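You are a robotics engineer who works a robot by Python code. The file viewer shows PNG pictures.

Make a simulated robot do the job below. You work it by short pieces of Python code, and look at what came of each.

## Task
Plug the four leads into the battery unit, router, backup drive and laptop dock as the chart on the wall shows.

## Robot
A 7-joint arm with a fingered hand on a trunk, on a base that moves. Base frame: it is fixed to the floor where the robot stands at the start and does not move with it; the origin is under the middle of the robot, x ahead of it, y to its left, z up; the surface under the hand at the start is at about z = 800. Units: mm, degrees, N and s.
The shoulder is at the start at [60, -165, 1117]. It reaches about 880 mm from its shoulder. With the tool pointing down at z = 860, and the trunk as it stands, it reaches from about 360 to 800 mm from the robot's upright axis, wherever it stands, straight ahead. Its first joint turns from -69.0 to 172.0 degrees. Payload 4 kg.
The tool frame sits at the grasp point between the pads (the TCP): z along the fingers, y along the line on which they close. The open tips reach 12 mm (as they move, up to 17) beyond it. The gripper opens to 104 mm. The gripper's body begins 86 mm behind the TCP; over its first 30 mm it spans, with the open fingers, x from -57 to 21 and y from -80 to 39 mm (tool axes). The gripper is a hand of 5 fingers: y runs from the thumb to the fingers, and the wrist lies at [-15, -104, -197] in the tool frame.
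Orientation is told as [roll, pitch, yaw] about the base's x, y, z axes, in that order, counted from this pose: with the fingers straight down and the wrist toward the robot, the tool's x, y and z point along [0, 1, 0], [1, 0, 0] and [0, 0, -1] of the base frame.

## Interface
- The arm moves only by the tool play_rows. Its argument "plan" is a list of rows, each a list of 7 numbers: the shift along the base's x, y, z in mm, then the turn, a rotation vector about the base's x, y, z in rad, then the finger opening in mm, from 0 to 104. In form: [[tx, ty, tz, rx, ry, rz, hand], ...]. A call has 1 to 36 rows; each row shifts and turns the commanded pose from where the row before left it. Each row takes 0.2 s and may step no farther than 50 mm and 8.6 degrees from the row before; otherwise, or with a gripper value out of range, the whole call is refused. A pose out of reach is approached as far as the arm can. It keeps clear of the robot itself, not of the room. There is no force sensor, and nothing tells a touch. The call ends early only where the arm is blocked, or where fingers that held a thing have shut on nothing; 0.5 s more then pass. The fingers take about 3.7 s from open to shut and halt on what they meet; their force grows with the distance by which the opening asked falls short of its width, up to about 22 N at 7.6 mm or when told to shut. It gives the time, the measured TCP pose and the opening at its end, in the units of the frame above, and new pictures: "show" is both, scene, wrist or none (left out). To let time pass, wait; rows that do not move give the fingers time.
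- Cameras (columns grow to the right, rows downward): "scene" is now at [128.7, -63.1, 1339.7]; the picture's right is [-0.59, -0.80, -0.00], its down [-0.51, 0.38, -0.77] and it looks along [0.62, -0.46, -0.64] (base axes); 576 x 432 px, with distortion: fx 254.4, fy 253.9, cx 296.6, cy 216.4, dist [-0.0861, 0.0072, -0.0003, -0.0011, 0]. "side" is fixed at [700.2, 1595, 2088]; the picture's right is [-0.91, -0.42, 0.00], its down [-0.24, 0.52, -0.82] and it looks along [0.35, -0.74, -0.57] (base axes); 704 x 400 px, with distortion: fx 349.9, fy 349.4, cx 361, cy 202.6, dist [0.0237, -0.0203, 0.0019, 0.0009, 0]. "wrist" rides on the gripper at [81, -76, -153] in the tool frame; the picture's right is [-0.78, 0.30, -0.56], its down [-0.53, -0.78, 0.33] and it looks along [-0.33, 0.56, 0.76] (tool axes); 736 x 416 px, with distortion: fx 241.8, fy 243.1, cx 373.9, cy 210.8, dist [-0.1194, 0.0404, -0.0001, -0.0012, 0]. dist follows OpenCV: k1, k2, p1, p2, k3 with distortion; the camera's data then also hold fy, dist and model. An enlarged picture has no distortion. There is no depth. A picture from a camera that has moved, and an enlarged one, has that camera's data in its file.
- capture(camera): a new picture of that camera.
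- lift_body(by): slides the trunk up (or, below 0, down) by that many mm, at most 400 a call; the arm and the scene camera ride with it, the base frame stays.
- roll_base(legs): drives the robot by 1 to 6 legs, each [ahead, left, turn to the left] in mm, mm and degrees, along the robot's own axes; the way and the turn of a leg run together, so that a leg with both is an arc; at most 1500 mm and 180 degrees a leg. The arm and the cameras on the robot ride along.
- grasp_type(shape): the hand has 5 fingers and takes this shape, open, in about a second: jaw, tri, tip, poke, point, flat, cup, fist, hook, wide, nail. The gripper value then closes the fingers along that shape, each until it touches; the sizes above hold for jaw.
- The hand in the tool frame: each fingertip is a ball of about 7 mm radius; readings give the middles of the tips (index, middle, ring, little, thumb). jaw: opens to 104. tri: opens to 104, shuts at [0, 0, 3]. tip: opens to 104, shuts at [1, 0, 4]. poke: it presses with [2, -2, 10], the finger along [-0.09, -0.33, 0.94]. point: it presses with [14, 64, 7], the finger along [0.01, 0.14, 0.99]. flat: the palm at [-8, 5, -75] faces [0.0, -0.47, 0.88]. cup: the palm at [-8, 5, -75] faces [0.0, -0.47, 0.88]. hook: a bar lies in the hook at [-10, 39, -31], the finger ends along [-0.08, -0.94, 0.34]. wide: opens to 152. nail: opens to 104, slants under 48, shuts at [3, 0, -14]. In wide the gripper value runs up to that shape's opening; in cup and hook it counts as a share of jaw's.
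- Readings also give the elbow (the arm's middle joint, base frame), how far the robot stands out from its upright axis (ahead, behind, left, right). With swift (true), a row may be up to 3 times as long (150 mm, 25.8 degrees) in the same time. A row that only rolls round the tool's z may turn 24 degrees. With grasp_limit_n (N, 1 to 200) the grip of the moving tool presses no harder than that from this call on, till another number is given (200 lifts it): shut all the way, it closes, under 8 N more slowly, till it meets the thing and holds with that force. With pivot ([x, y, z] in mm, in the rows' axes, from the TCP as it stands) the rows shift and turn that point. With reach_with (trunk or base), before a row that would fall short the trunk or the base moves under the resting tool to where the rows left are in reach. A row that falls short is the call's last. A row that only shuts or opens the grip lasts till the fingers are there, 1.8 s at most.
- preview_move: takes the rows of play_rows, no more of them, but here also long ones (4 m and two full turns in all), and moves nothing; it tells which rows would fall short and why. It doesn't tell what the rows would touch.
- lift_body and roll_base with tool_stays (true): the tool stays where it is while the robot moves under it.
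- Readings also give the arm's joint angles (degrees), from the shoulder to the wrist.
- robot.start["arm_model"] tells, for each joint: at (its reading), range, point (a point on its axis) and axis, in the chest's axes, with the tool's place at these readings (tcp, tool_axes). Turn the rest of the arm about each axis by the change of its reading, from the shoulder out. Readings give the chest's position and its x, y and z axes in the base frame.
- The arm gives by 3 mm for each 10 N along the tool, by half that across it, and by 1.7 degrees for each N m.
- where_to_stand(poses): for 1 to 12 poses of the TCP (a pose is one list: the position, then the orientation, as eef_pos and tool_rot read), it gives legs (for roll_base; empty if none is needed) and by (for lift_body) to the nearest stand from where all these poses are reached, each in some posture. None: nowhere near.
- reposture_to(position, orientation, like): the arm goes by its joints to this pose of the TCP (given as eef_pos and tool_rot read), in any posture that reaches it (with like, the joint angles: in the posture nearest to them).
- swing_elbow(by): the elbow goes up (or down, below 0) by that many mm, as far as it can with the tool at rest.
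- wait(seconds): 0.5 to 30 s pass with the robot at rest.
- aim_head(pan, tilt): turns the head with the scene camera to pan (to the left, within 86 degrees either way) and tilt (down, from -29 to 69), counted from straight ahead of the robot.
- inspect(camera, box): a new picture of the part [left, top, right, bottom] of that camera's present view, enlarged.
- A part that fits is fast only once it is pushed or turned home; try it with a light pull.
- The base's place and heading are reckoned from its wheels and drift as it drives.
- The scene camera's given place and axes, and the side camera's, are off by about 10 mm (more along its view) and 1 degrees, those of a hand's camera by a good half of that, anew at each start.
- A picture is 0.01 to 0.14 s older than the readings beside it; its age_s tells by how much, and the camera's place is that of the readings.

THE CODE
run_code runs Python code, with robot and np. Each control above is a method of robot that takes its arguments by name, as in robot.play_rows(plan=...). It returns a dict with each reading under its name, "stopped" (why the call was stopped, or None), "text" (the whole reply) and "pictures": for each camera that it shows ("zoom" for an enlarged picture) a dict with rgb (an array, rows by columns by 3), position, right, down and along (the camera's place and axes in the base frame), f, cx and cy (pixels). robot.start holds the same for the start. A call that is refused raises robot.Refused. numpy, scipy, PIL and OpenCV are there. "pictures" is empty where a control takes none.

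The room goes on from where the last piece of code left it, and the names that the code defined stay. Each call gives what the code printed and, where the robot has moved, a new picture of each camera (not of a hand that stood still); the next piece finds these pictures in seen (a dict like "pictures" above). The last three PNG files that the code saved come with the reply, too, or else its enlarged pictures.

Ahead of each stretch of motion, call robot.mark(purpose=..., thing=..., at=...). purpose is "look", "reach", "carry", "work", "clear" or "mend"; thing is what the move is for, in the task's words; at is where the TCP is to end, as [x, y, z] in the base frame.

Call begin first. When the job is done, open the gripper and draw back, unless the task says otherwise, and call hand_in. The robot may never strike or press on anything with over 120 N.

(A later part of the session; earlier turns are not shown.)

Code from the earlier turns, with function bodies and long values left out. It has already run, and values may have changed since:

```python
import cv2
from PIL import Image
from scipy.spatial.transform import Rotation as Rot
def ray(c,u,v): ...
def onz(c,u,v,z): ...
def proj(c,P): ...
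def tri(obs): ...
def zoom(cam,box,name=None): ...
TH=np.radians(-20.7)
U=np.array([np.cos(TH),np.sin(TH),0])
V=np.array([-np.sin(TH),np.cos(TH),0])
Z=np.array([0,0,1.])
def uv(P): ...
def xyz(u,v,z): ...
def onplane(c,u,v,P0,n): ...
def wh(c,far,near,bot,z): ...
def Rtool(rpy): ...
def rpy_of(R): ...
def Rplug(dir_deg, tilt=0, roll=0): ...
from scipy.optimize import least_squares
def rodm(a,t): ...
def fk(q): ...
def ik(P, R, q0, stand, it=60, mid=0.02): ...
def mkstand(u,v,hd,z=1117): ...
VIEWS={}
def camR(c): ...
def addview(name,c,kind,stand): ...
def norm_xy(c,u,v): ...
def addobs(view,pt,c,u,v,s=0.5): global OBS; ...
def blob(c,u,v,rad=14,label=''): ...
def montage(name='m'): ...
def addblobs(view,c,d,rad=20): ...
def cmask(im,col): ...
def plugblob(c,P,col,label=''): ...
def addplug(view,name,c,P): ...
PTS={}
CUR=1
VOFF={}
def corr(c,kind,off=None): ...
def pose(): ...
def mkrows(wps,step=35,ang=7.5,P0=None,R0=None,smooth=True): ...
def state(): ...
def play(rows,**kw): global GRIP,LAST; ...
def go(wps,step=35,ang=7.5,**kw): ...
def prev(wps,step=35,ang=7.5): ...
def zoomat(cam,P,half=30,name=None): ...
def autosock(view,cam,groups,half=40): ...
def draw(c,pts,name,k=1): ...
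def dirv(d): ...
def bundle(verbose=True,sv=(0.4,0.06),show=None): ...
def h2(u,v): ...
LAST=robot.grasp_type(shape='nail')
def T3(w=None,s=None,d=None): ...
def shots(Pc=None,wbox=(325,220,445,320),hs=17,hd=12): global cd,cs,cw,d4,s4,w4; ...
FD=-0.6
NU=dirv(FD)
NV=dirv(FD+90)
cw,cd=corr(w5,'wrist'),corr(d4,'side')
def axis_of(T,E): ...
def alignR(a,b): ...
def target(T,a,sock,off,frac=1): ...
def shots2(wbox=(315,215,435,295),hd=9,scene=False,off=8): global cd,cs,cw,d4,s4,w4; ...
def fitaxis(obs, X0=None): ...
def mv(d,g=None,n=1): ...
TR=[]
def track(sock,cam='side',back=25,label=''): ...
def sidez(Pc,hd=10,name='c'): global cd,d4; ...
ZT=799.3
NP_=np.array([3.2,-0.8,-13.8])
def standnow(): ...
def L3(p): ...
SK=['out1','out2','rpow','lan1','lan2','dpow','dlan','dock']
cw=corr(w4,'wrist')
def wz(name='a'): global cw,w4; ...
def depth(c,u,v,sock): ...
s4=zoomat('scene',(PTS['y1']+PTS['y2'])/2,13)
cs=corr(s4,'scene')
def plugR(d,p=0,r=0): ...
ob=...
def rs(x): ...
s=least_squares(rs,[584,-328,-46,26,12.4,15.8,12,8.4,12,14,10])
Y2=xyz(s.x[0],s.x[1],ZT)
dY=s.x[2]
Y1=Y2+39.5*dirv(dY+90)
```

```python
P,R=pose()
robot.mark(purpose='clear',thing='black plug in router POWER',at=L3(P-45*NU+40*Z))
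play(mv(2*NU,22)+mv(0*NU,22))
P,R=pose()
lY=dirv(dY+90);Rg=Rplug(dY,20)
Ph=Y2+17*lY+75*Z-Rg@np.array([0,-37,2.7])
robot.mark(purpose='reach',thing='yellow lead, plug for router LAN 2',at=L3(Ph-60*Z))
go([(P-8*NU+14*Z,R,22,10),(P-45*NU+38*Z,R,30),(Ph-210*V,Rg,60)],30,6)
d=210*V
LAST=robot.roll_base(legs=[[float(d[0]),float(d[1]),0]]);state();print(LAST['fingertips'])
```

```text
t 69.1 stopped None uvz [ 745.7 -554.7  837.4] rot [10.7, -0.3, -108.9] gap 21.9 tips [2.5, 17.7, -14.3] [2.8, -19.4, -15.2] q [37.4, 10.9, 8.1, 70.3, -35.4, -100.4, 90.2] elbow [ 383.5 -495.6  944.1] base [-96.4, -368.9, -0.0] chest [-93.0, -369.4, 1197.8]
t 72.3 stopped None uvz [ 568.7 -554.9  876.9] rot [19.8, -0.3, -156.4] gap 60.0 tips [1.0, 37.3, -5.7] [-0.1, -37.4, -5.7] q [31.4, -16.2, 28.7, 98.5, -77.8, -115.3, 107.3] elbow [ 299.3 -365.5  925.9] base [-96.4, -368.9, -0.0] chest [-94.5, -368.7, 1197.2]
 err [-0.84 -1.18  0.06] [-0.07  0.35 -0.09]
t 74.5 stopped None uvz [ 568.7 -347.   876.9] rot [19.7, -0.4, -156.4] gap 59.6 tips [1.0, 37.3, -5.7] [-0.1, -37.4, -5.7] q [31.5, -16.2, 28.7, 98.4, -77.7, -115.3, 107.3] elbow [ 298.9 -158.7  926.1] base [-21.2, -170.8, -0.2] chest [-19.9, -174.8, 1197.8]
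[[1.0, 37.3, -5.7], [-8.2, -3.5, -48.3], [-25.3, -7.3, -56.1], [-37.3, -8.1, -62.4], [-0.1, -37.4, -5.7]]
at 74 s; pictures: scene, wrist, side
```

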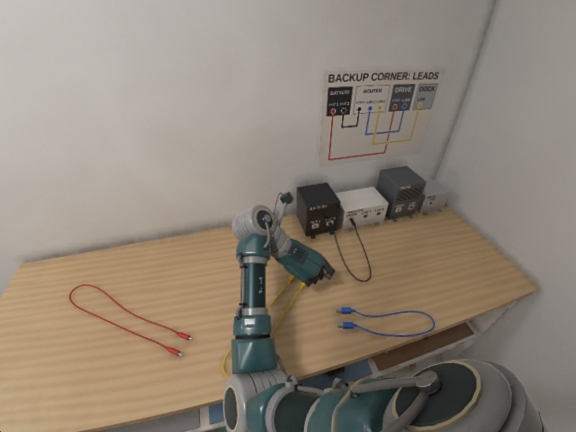

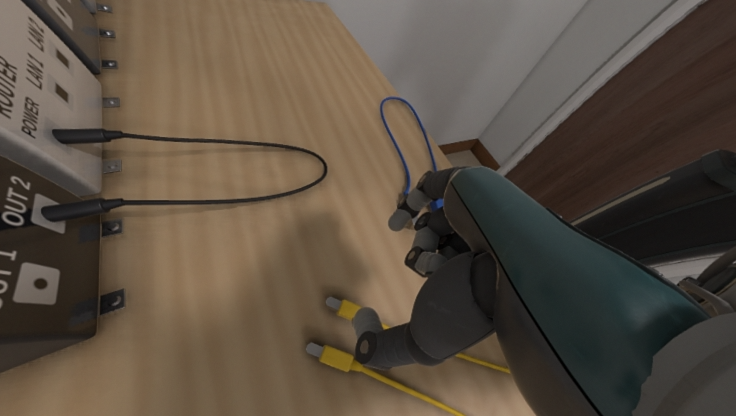

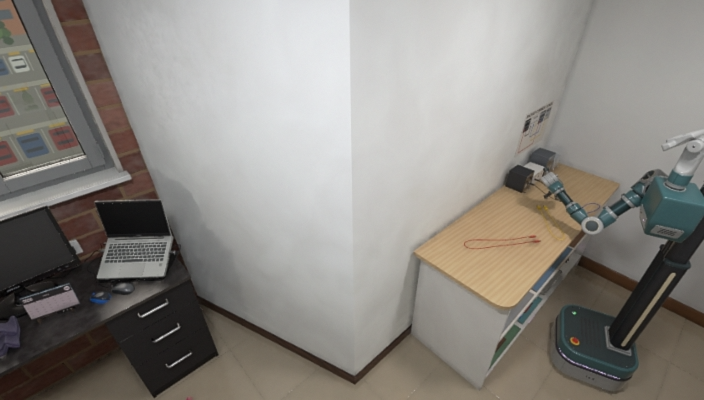

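```python
def newstand(n):
    global CUR
    CUR=n;VIEWS['D']['stand']=n
def facedir():
    global FD,NU,NV
    A=np.array([uv(PTS[n]) for n in SK]);FD=-np.degrees(np.arctan(np.polyfit(A[:,1],A[:,0],1)[0]));NU=dirv(FD);NV=dirv(FD+90);print('FD %.2f'%FD)
newstand(2)
addview('W7',seen['wrist'],'wrist',2);addview('S7',seen['scene'],'scene',2)
autosock('W7','wrist',[['out1'],['lan1','lan2']],half=40)
autosock('S7','scene',[['out1','lan1'],['lan2','dpow','dlan','dock']],half=36);montage('m')
bundle(verbose=False,show=SK+['y1','y2']);print(VOFF['W7'],VOFF['S7']);facedir()
w4=zoom('wrist',[285,280,435,385]);cw=corr(w4,'wrist');draw(w4,[],'a',2)
```

```text
wrist [-0.47 -4.24 15.72  0.12 -0.88 -0.34] [0.6  0.67 0.97 0.08 0.07 0.11]
scene [11.08  3.74  6.6  -0.51  0.37  0.32] [1.29 1.35 1.3  0.1  0.1  0.1 ]
side [ 4.15 -0.71 20.1   0.27 -0.3  -0.21] [4.72 3.87 4.51 0.12 0.12 0.14]
stands [[-0.7387513470213988, -0.22594970731641706, -0.20567412529713988], [0.34435619574703, 0.5623511897663589, -0.07772098054836159]] rms 0.64 []
dlan [ 759.5 -801.   845.2] [1.  0.9 1. ] 
dock [ 758.9 -889.9  845. ] [1.2 1.  1.1] 
dpow [ 759.7 -745.1  845.3] [0.9 0.9 1. ] 
lan1 [ 761.1 -610.5  845.3] [0.7 0.7 1. ] 
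lan2 [ 760.6 -662.4  845.3] [0.8 0.7 1. ] 
out1 [ 762.7 -425.1  845.3] [0.6 0.7 1. ] 
out2 [ 762.4 -476.9  845.2] [0.6 0.7 1. ] 
rpow [ 761.6 -554.7  845.2] [0.7 0.7 1. ] 
y1 [ 611.4 -302.2  807.8] [0.7 0.6 1.1] 
y2 [ 583.  -329.9  807.7] [0.7 0.6 1.1] 
[ 0.1  0.2 -0.1  0.  -0.  -0. ] [ 0.   0.1 -0.   0.  -0.   0. ]
FD -0.49
at 74 s; pictures: m.png, a.png
```

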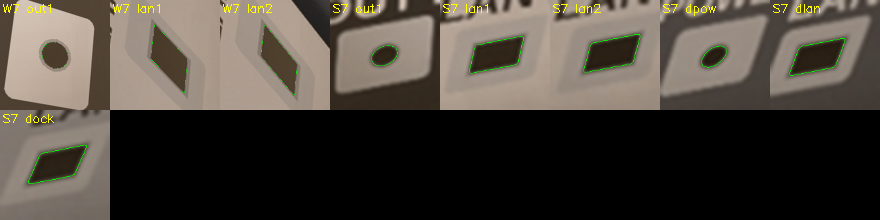

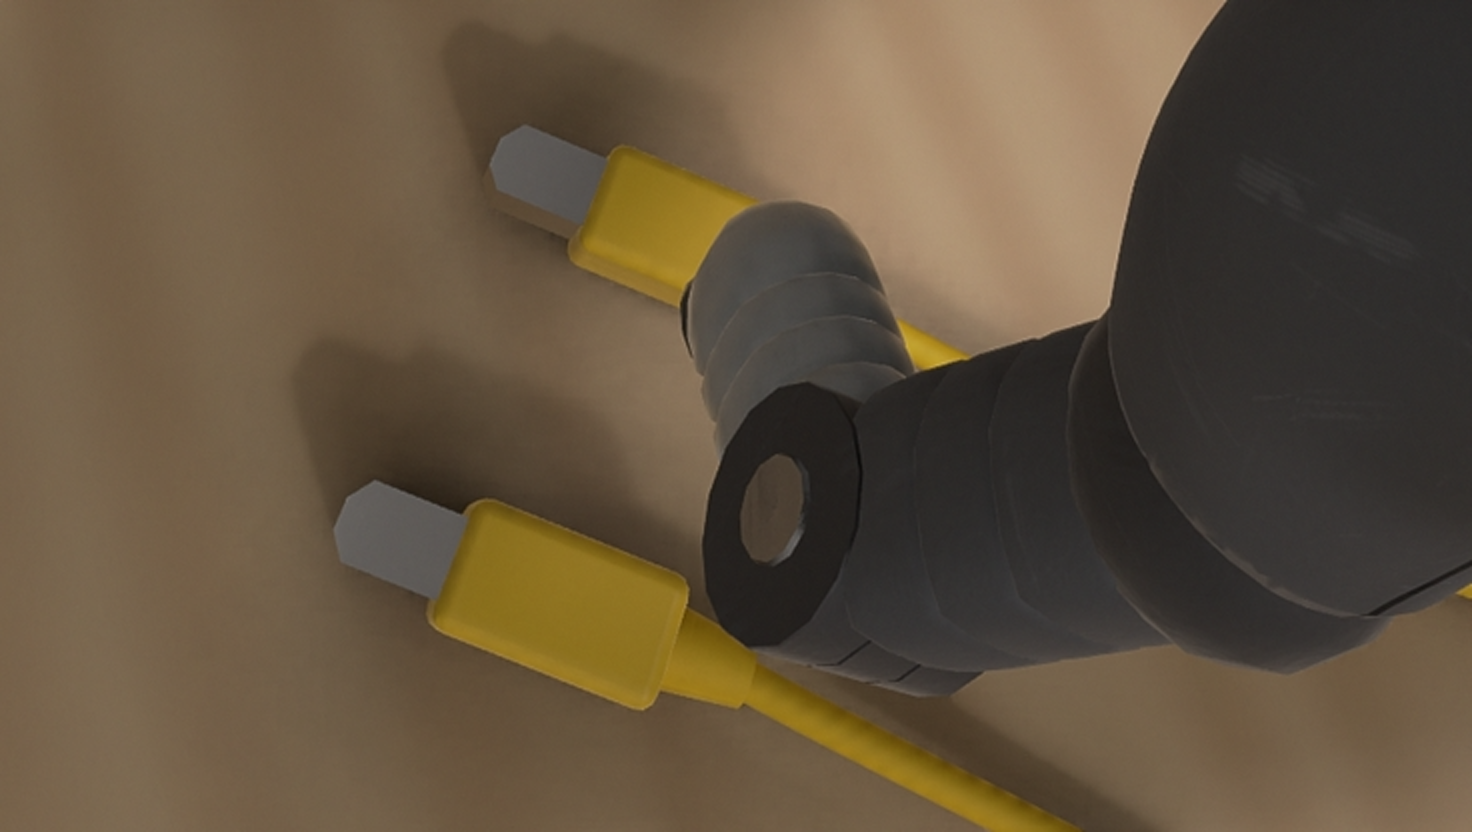

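```python
Bm=plugR(dY).T
for p,z in [((376,480),13),((347,494),13),((333,529),13),((340,562),13),((466,515),13),((433,598),13),((590,537),13.5),((540,670),13.5),((676,640),13.5),((748,680),7.3),((525,124),13),((500,138),13),((488,164),13),((496,191),13),((609,158),13),((581,224),13),((493,209),1.7),((625,286),1)]:
    print(p,Bm@(onz(cw,*h2(*p),ZT+z)-Y2))
TT=np.array([0,-44.4,2.7])
go([(Y2+17*lY+27*Z-Rg@TT,Rg,74)],16);print(LAST['fingertips'])
w4=zoom('wrist',[285,260,435,385]);cw=corr(w4,'wrist');draw(w4,[],'a',2);sidez(Y2,9)
```

```text
(376, 480) [23.6 34.1 13. ]
(347, 494) [26.  36.3 13. ]
(333, 529) [25.9 39.7 13. ]
(340, 562) [23.8 42.3 13. ]
(466, 515) [13. 34. 13.]
(433, 598) [13.1 42.2 13. ]
(590, 537) [-0.7 31.7 13.5]
(540, 670) [-0.3 44.6 13.5]
(676, 640) [-13.3  37.6  13.5]
(748, 680) [-23.6  38.5   7.3]
(525, 124) [23.7 -6.1 13. ]
(500, 138) [25.8 -3.5 13. ]
(488, 164) [25.9 -0.2 13. ]
(496, 191) [23.8  2.2 13. ]
(609, 158) [12.5 -6.1 13. ]
(581, 224) [12.8  2.1 13. ]
(493, 209) [23.1  2.3  1.7]
(625, 286) [4.1 4.7 1. ]
t 75.9 stopped None uvz [ 564.4 -348.5  828.9] rot [20.1, -0.3, -156.4] gap 76.8 tips [0.0, 44.5, 3.8] [-0.5, -44.7, 2.6] q [25.4, -13.2, 25.6, 95.5, -69.2, -115.2, 115.5] elbow [ 277.5 -182.3  904.1] base [-21.1, -170.4, -0.2] chest [-20.1, -174.9, 1197.4]
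 err [0.21 0.42 0.06] [-0.28  0.14 -0.08]
[[0.0, 44.5, 3.8], [-8.2, -3.5, -48.3], [-25.3, -7.3, -56.1], [-37.3, -8.1, -62.4], [-0.5, -44.7, 2.6]]
at 76 s; pictures: scene, wrist, side, a.png, c.png
```

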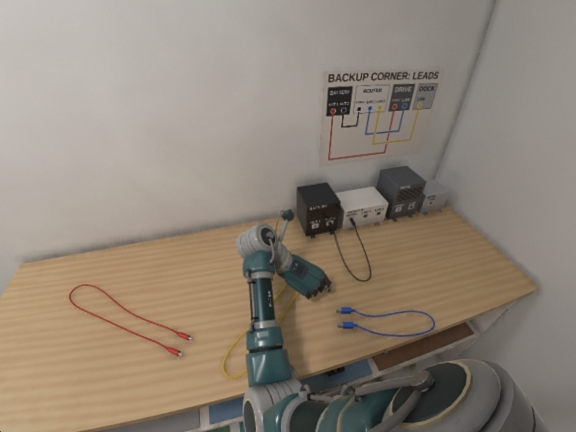

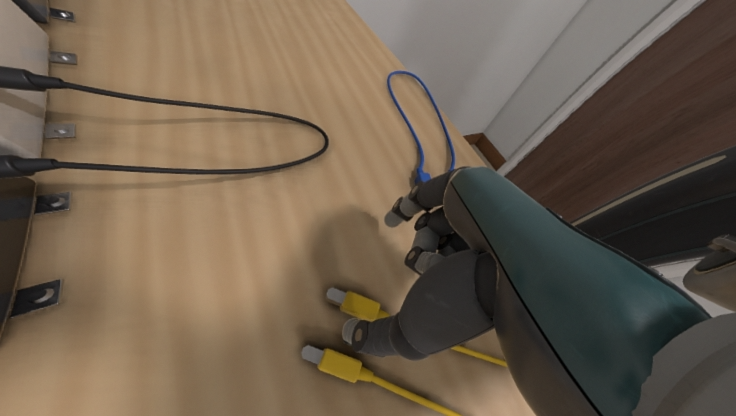

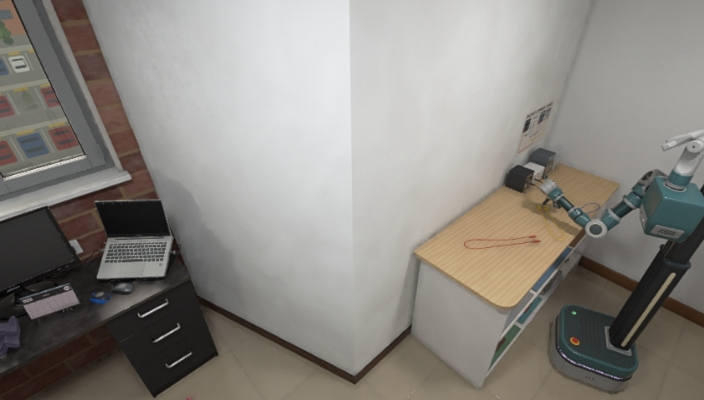

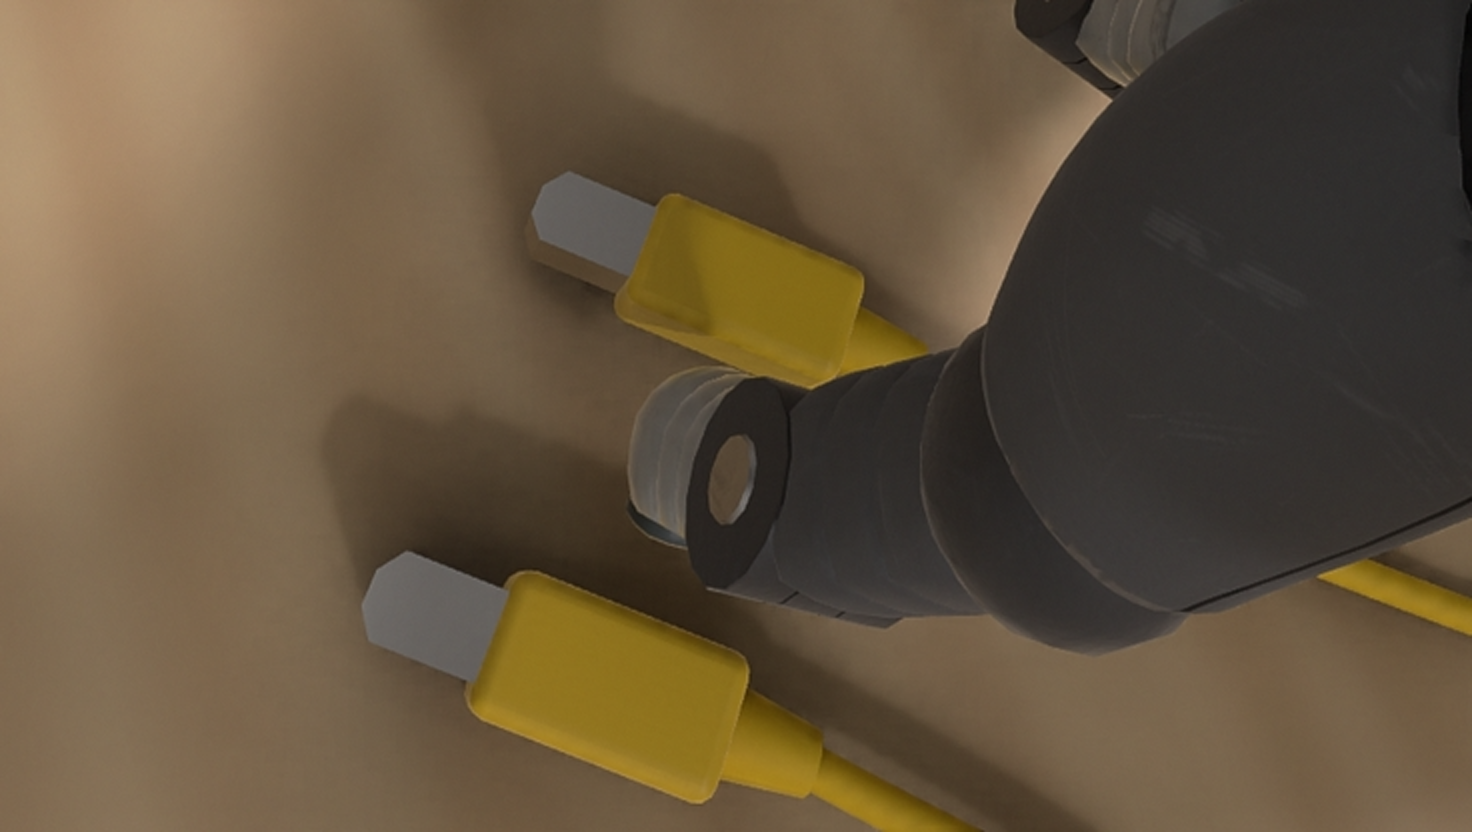

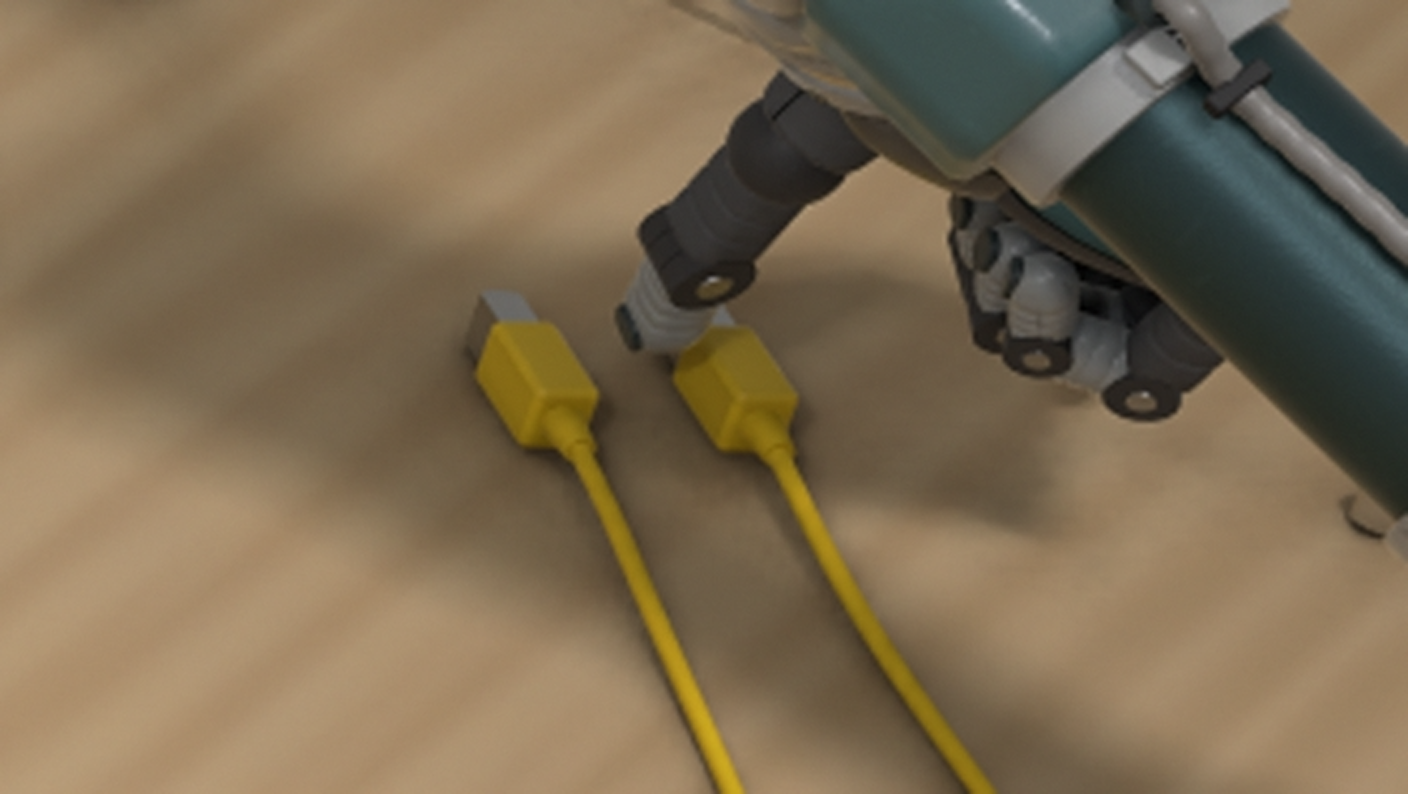

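```python
Y2=Y2-2*lY;TT=np.array(LAST['fingertips'][4]);Rg=pose()[1]
def tp(l,h):return Y2+l*lY+h*Z-Rg@TT
robot.mark(purpose='work',thing='yellow plug, rolled flat to match the socket',at=L3(tp(-4,21)))
go([(tp(17,14),Rg,74,7),(tp(14,14),Rg,74,3),(tp(9,17.3),Rg,74,3.5),(tp(4,19.3),Rg,74,3.5),(tp(-0.5,20.3),Rg,74,3.5),(tp(-4,21),Rg,74,3.5)])
w4=zoom('wrist',[285,260,435,385]);cw=corr(w4,'wrist');draw(w4,[],'a',2);sidez(Y2,9)
```

```text
t 78.4 stopped None uvz [ 547.2 -365.6  821.8] rot [20.1, -0.2, -156.3] gap 75.7 tips [0.0, 44.5, 3.8] [-0.5, -44.7, 2.6] q [21.7, -11.5, 25.0, 99.3, -66.6, -115.8, 114.3] elbow [ 261.4 -194.9  890.1] base [-21.1, -170.5, -0.2] chest [-20.3, -174.9, 1197.3]
 err [-0.72 -0.09 -1.35] [ 0.07 -0.07  0.1 ]
at 78 s; pictures: scene, wrist, side, a.png, c.png
```

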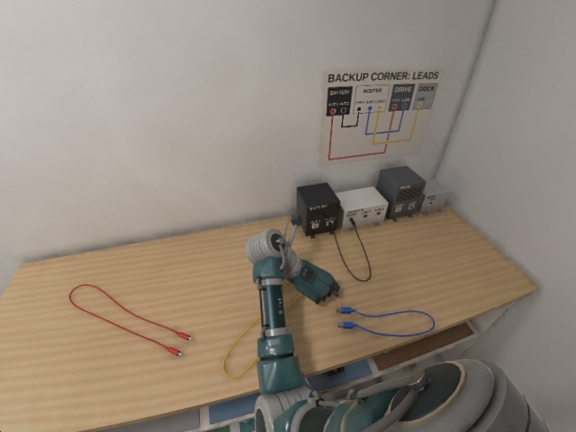

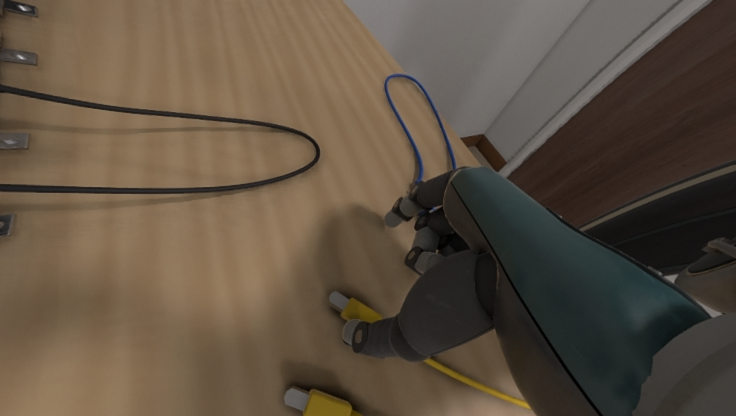

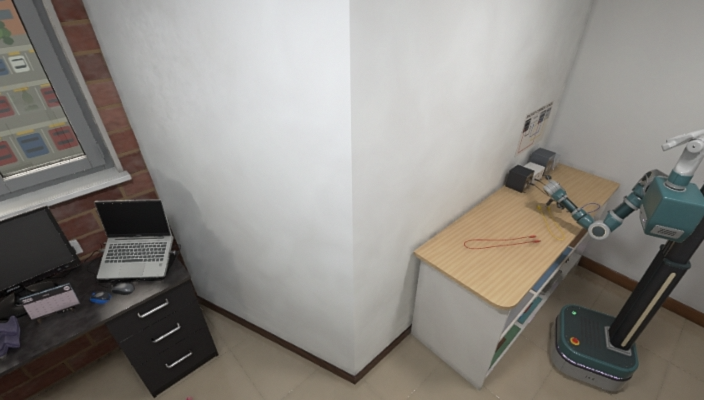

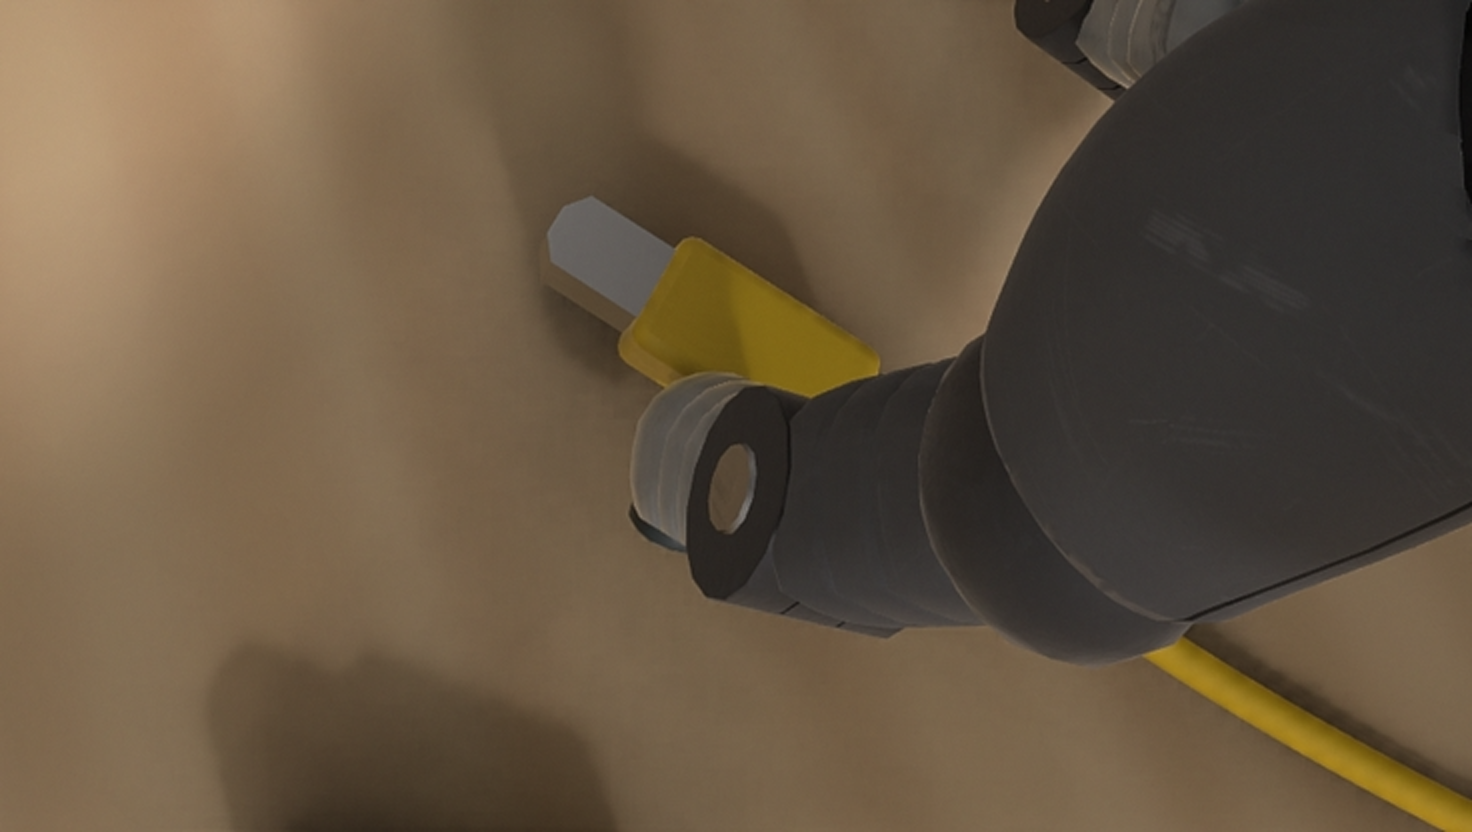

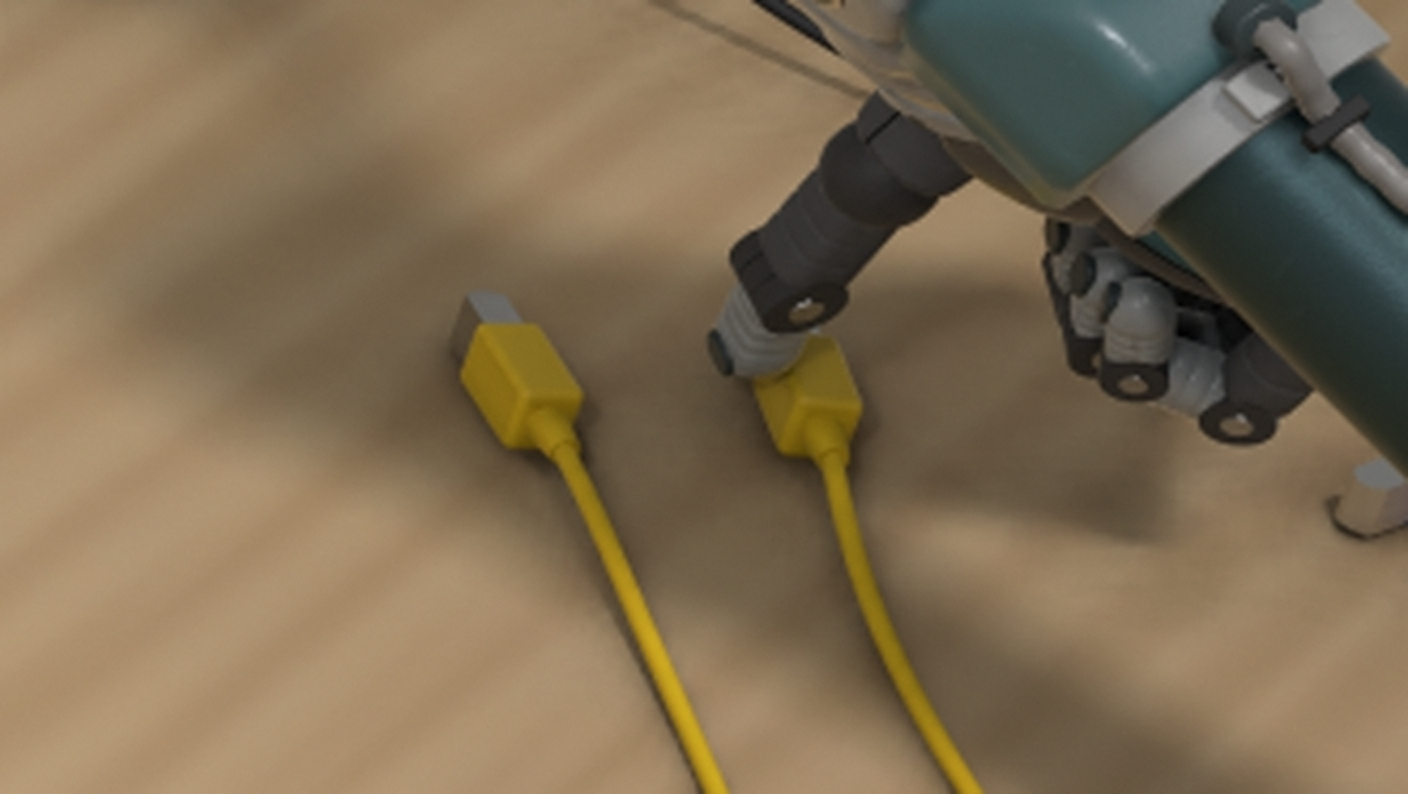

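```python
# plug frame: x forward from body centre, y wide axis, z thin axis (flat = roll 0)
def fitlan(obs,x0,prior=None,verbose=True):
    def rs(x):
        R=plugR(*x[3:6]);C=xyz(*x[:3]);o=[(proj(c,C+R@np.array(k,float))-h2(u,v))*2/s for c,k,u,v,s in obs]
        if prior:o.append(np.array([(x[i]-m)/s for i,m,s in prior]))
        return np.concatenate(o)
    s=least_squares(rs,x0);sd=np.sqrt(np.diag(np.linalg.pinv(s.jac.T@s.jac)))
    if verbose:print('centre',s.x[:3],'dir,pitch,roll',s.x[3:],'sd',sd,'res',s.fun)
    return xyz(*s.x[:3]),plugR(*s.x[3:6]),s.x
def overlay(c,C,R,name,dims=(26,16,13),extra=()):
    im=cv2.resize(c['rgb'],None,fx=2,fy=2,interpolation=cv2.INTER_CUBIC)
    def ln(p,q,col):
        a,b=[tuple(int(round(t*16)) for t in proj(c,C+R@np.array(x))*2+.5) for x in (p,q)];cv2.line(im,a,b,col,1,cv2.LINE_AA,4)
    def box(x0,x1,w,h,col):
        cs_=[(w,h),(w,-h),(-w,-h),(-w,h)]
        for i in range(4):
            p,q=cs_[i],cs_[(i+1)%4];ln((x0,*p),(x1,*p),col);ln((x0,*p),(x0,*q),col);ln((x1,*p),(x1,*q),col)
    box(-13,13,dims[1]/2,dims[2]/2,(255,0,0));box(13,23.8,5.85,4.1,(0,255,0));box(26,26,5.85,1.75,(0,255,255));ln((-13,0,0),(-23.6,0,0),(255,0,255))
    for p in extra:cv2.drawMarker(im,tuple(int(round(t)) for t in proj(c,p)*2+.5),(0,255,0),cv2.MARKER_CROSS,9,1)
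    Image.fromarray(im).save(name+'.png')
# standing: roll 90 -> plug y is up, plug z is to the right
C,Rp,x=fitlan([(cw,(23.8,5.85,4.1),592,196,2),(cw,(26,5.85,1.75),563,207,3),(cw,(26,5.85,-1.75),547,235,3),(cw,(23.8,5.85,-4.1),552,263,2),(cw,(13,5.85,4.1),676,248,3),(cw,(13,5.85,-4.1),637,317,3),(cw,(23.8,-5.85,-4.1),546,285,3),(cd,(-23.6,0,0),836,462,2)],[575,-345,807.3,-55,0,90],[(4,0,1),(5,90,3)])
overlay(cw,C,Rp,'a');overlay(cd,C,Rp,'c',extra=[pose()[0]+pose()[1]@TT])
print(Rp.T@(pose()[0]+pose()[1]@TT-C))
```

```text
centre [ 570.5 -342.3  807.3] dir,pitch,roll [-54.9  -0.5  90.3] sd [0.2 0.2 0.6 0.5 0.9 1.5] res [ 0.4  0.6  0.5 -0.5 -0.  -0.4  0.1  0.4 -0.3  0.1 -0.1 -0.1 -0.9 -0.5
  0.3  0.  -0.5  0.1]
[ -1.3  11.7 -11.8]
at 78 s; pictures: a.png, c.png
```

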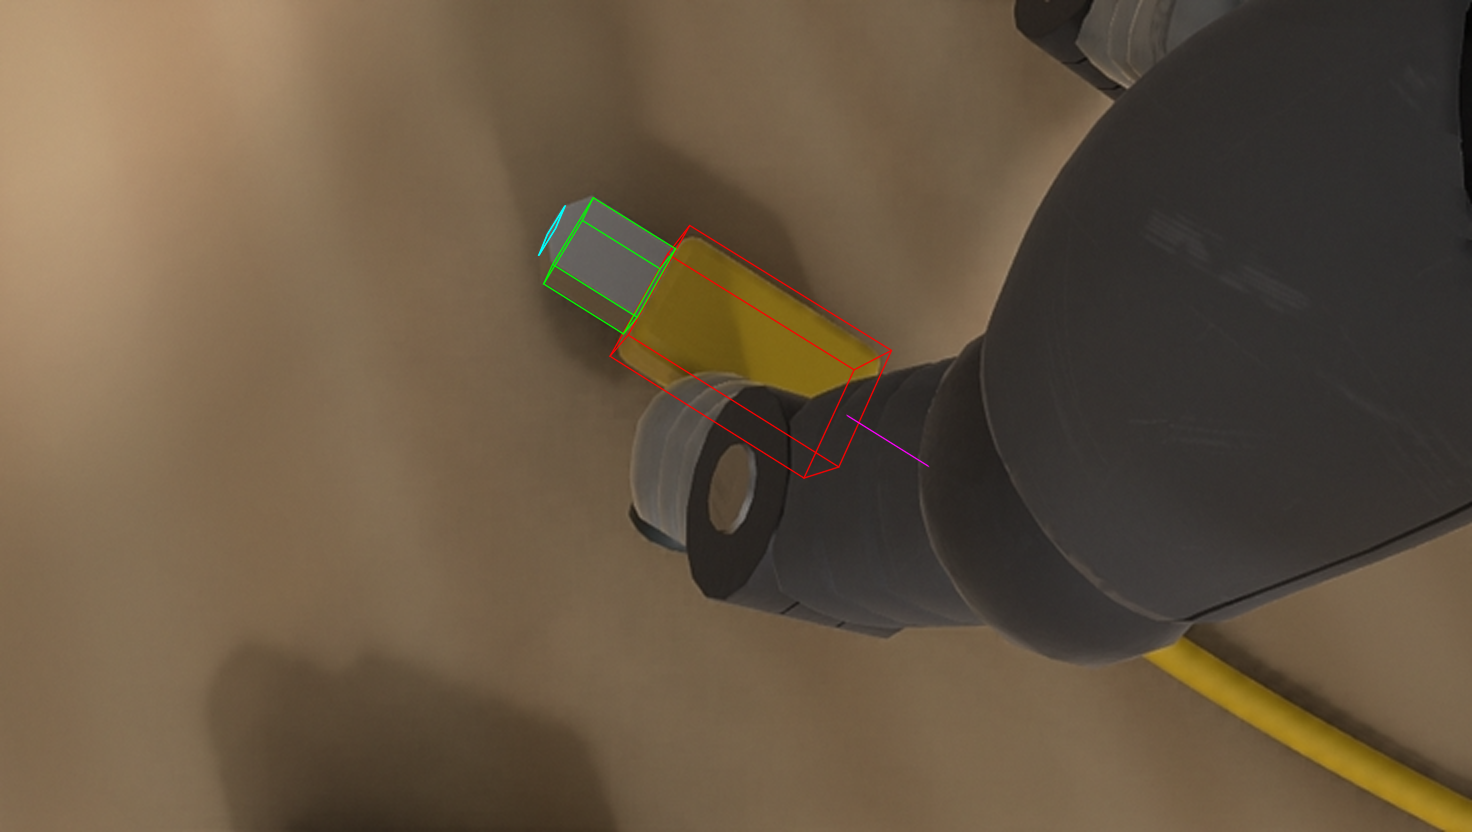

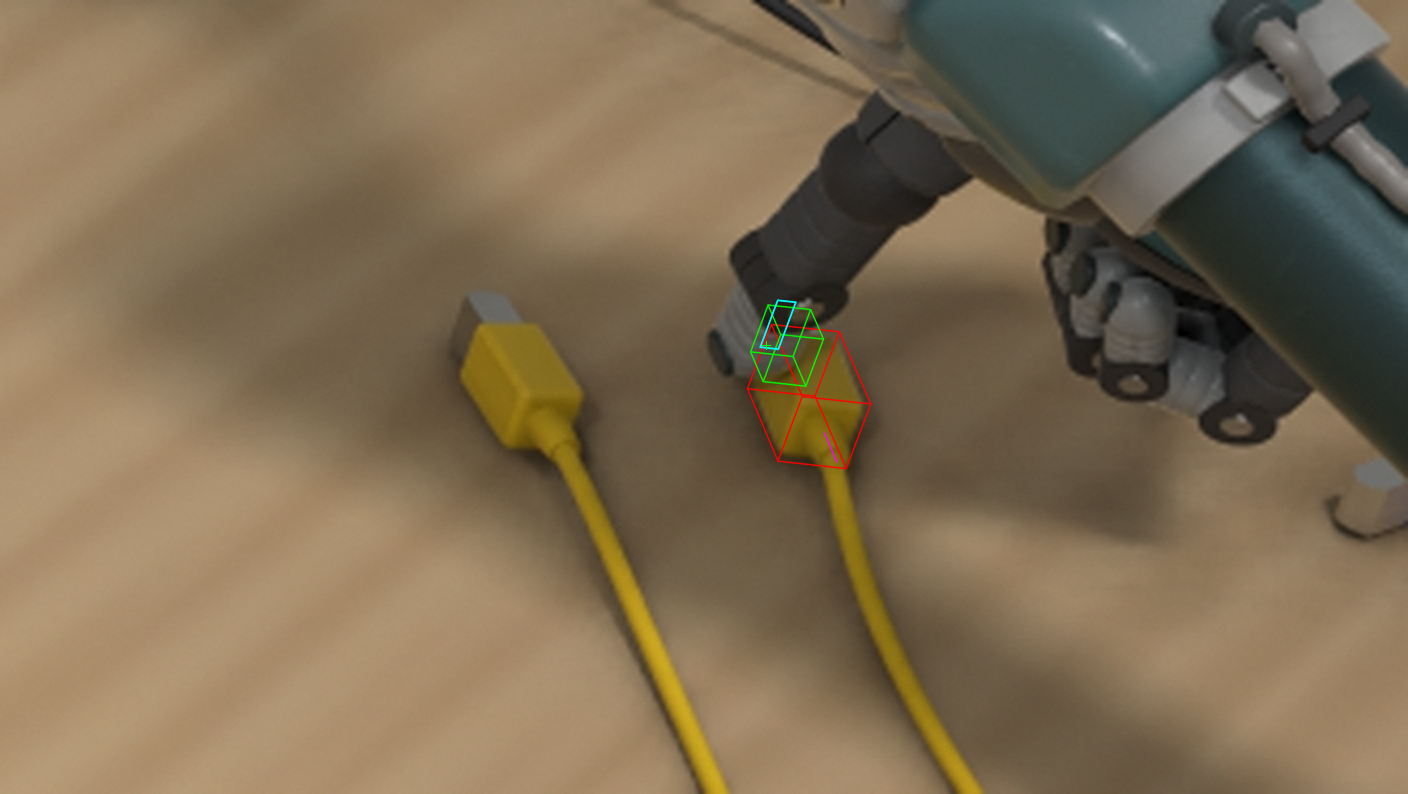

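```python
Y2=C*[1,1,0];dY2=x[3];lY=dirv(dY2+90);aY=dirv(dY2);Rg=pose()[1]
def tp(l,z,a=-2.5):return Y2+l*lY+z*Z+a*aY-Rg@TT
go([(tp(11,825.5),Rg,74,5),(tp(-3,825.5),Rg,74,7),(tp(-3.7,820.3),Rg,74,3),(tp(-15.5,819.2),Rg,74,3.5),(tp(-21,817.3),Rg,74,3.5)])
w4=zoom('wrist',[285,260,435,385]);cw=corr(w4,'wrist');draw(w4,[],'a',2);sidez(C,9)
```

```text
t 81.3 stopped None uvz [ 518.7 -384.6  821. ] rot [20.1, -0.2, -156.3] gap 76.8 tips [0.0, 44.5, 3.8] [-0.9, -44.4, 3.8] q [17.3, -12.2, 26.1, 105.4, -66.2, -115.1, 111.6] elbow [ 238.5 -203.   884.4] base [-21.1, -170.5, -0.2] chest [-20.5, -175.1, 1197.6]
 err [-0.89 -1.26  0.93] [0. 0. 0.]
at 81 s; pictures: scene, wrist, side, a.png, c.png
```

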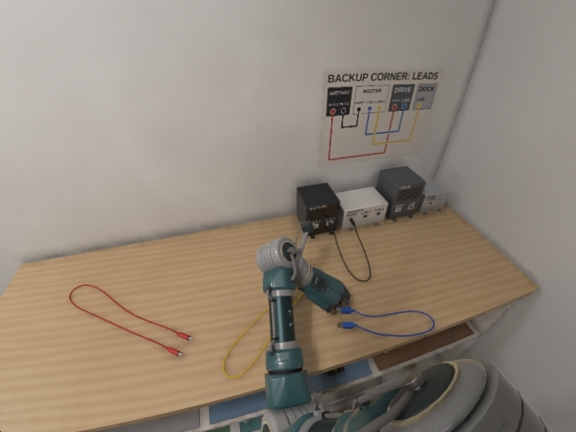

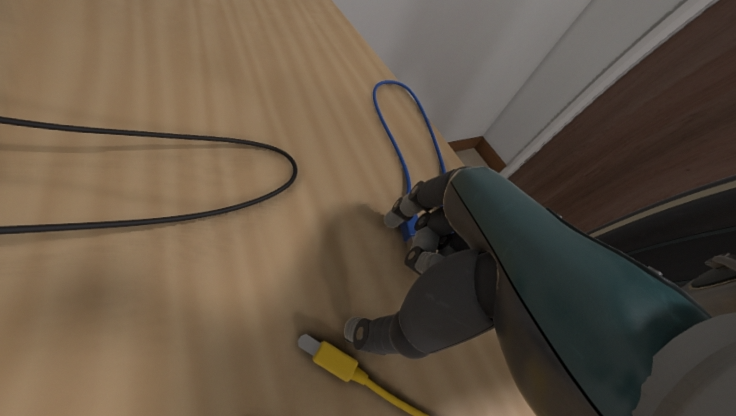

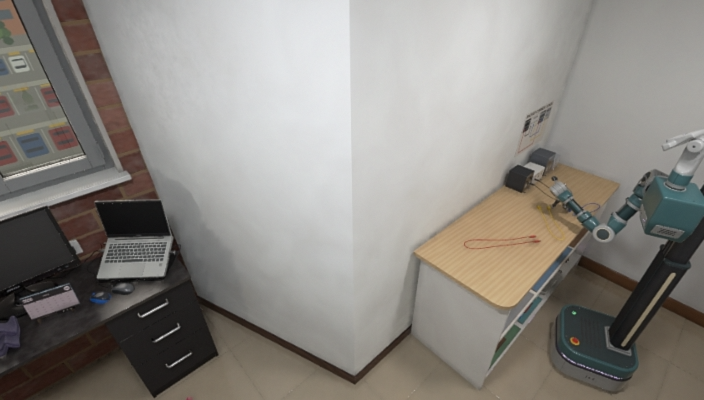

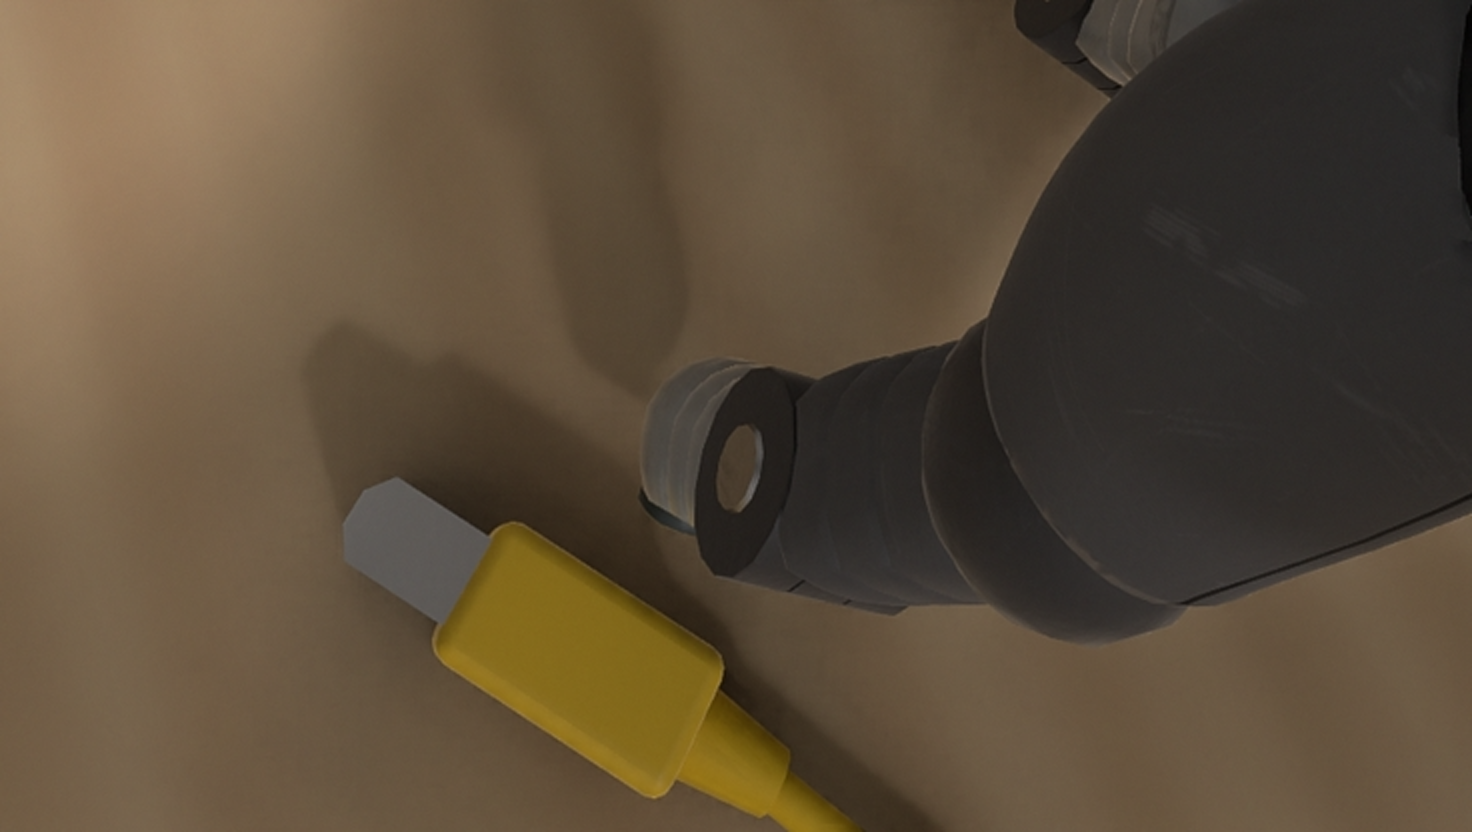

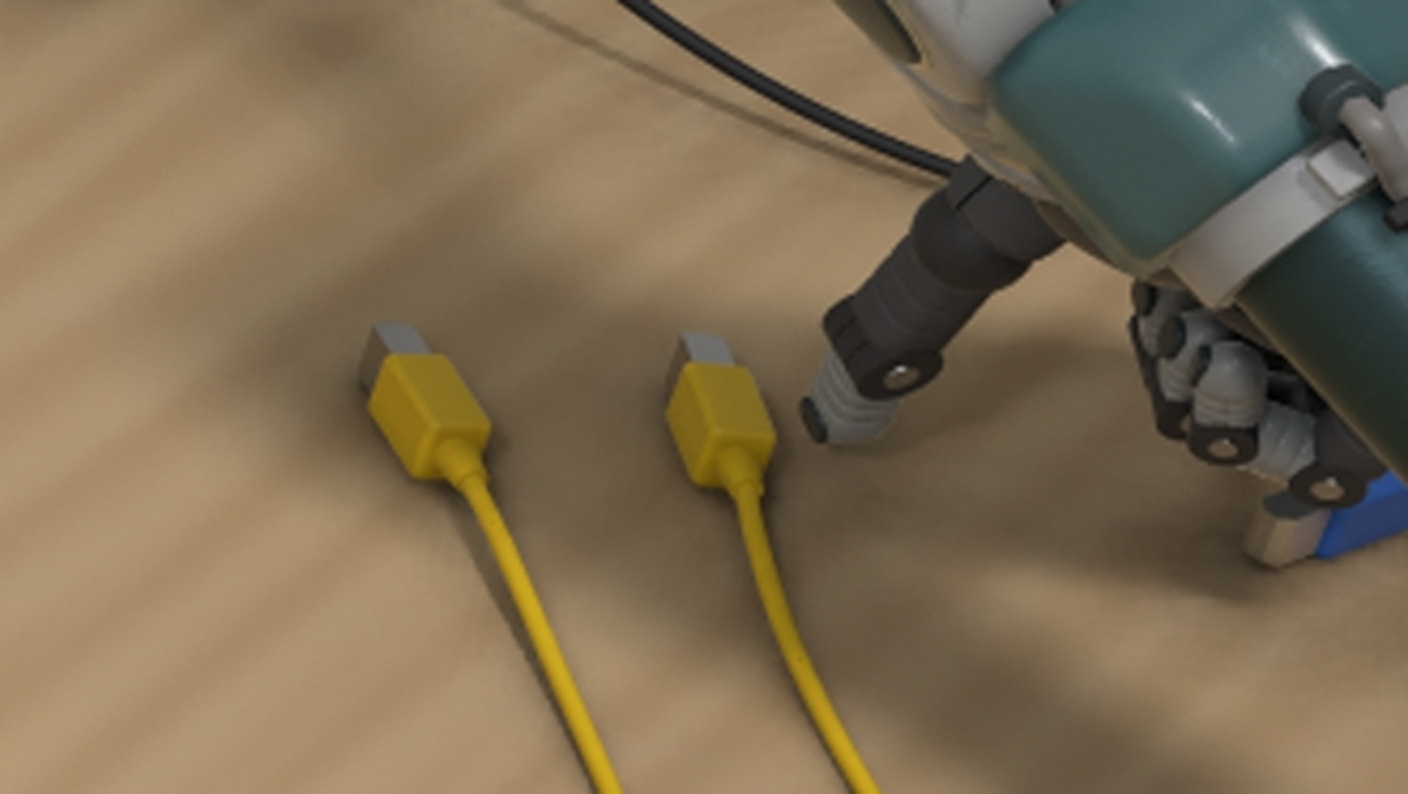

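```python
C,Rp,x=fitlan([(cw,(23.8,5.85,4.1),396,476,2),(cw,(26,5.85,1.75),363,490,3),(cw,(26,5.85,-1.75),342,525,3),(cw,(23.8,5.85,-4.1),346,563,2),(cw,(13,5.85,4.1),490,538,3),(cw,(13,5.85,-4.1),440,623,3),(cw,(-23.6,0,0),777,785,3),(cd,(-23.6,0,0),749,492,2)],x,[(4,0,1),(5,90,3)])
Y2=C*[1,1,0];dY2=x[3];lY=dirv(dY2+90);aY=dirv(dY2);Rg=pose()[1];TT=np.array(LAST['fingertips'][0])
P=pose()[0]
robot.mark(purpose='mend',thing='yellow plug, rolled flat to match the socket',at=L3(tp(-22,817)))
go([(P+14*Z,Rg,74,10),(tp(-2,829),Rg,74,28),(tp(-2.5,819),Rg,74,4),(tp(-12,818.5),Rg,74,3)])
def lookix():
    global w4,cw
    w4=zoom('wrist',[330,185,470,275]);cw=corr(w4,'wrist');draw(w4,[],'a',2);sidez(C,9)
lookix()
```

```text
centre [ 568.4 -344.3  807.1] dir,pitch,roll [-55.7   0.2  91.6] sd [0.2 0.1 0.6 0.4 0.9 2.7] res [ 0.8  0.6  0.3 -0.5 -0.4 -0.2 -1.  -0.6 -0.1  0.  -0.4  0.7 -1.4  1.7
  3.8  1.3  0.2  0.5]
t 84.2 stopped None uvz [ 588.4 -317.7  822.6] rot [20.1, -0.5, -156.5] gap 77.4 tips [0.2, 45.2, 3.9] [0.5, -43.5, 3.4] q [29.5, -13.7, 24.4, 87.4, -69.2, -115.6, 121.1] elbow [ 296.4 -169.8  916.8] base [-21.1, -170.5, -0.2] chest [-20.3, -174.3, 1196.2]
 err [ 0.45 -0.79  0.69] [-0.21  0.21 -0.2 ]
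at 84 s; pictures: scene, wrist, side, a.png, c.png
```

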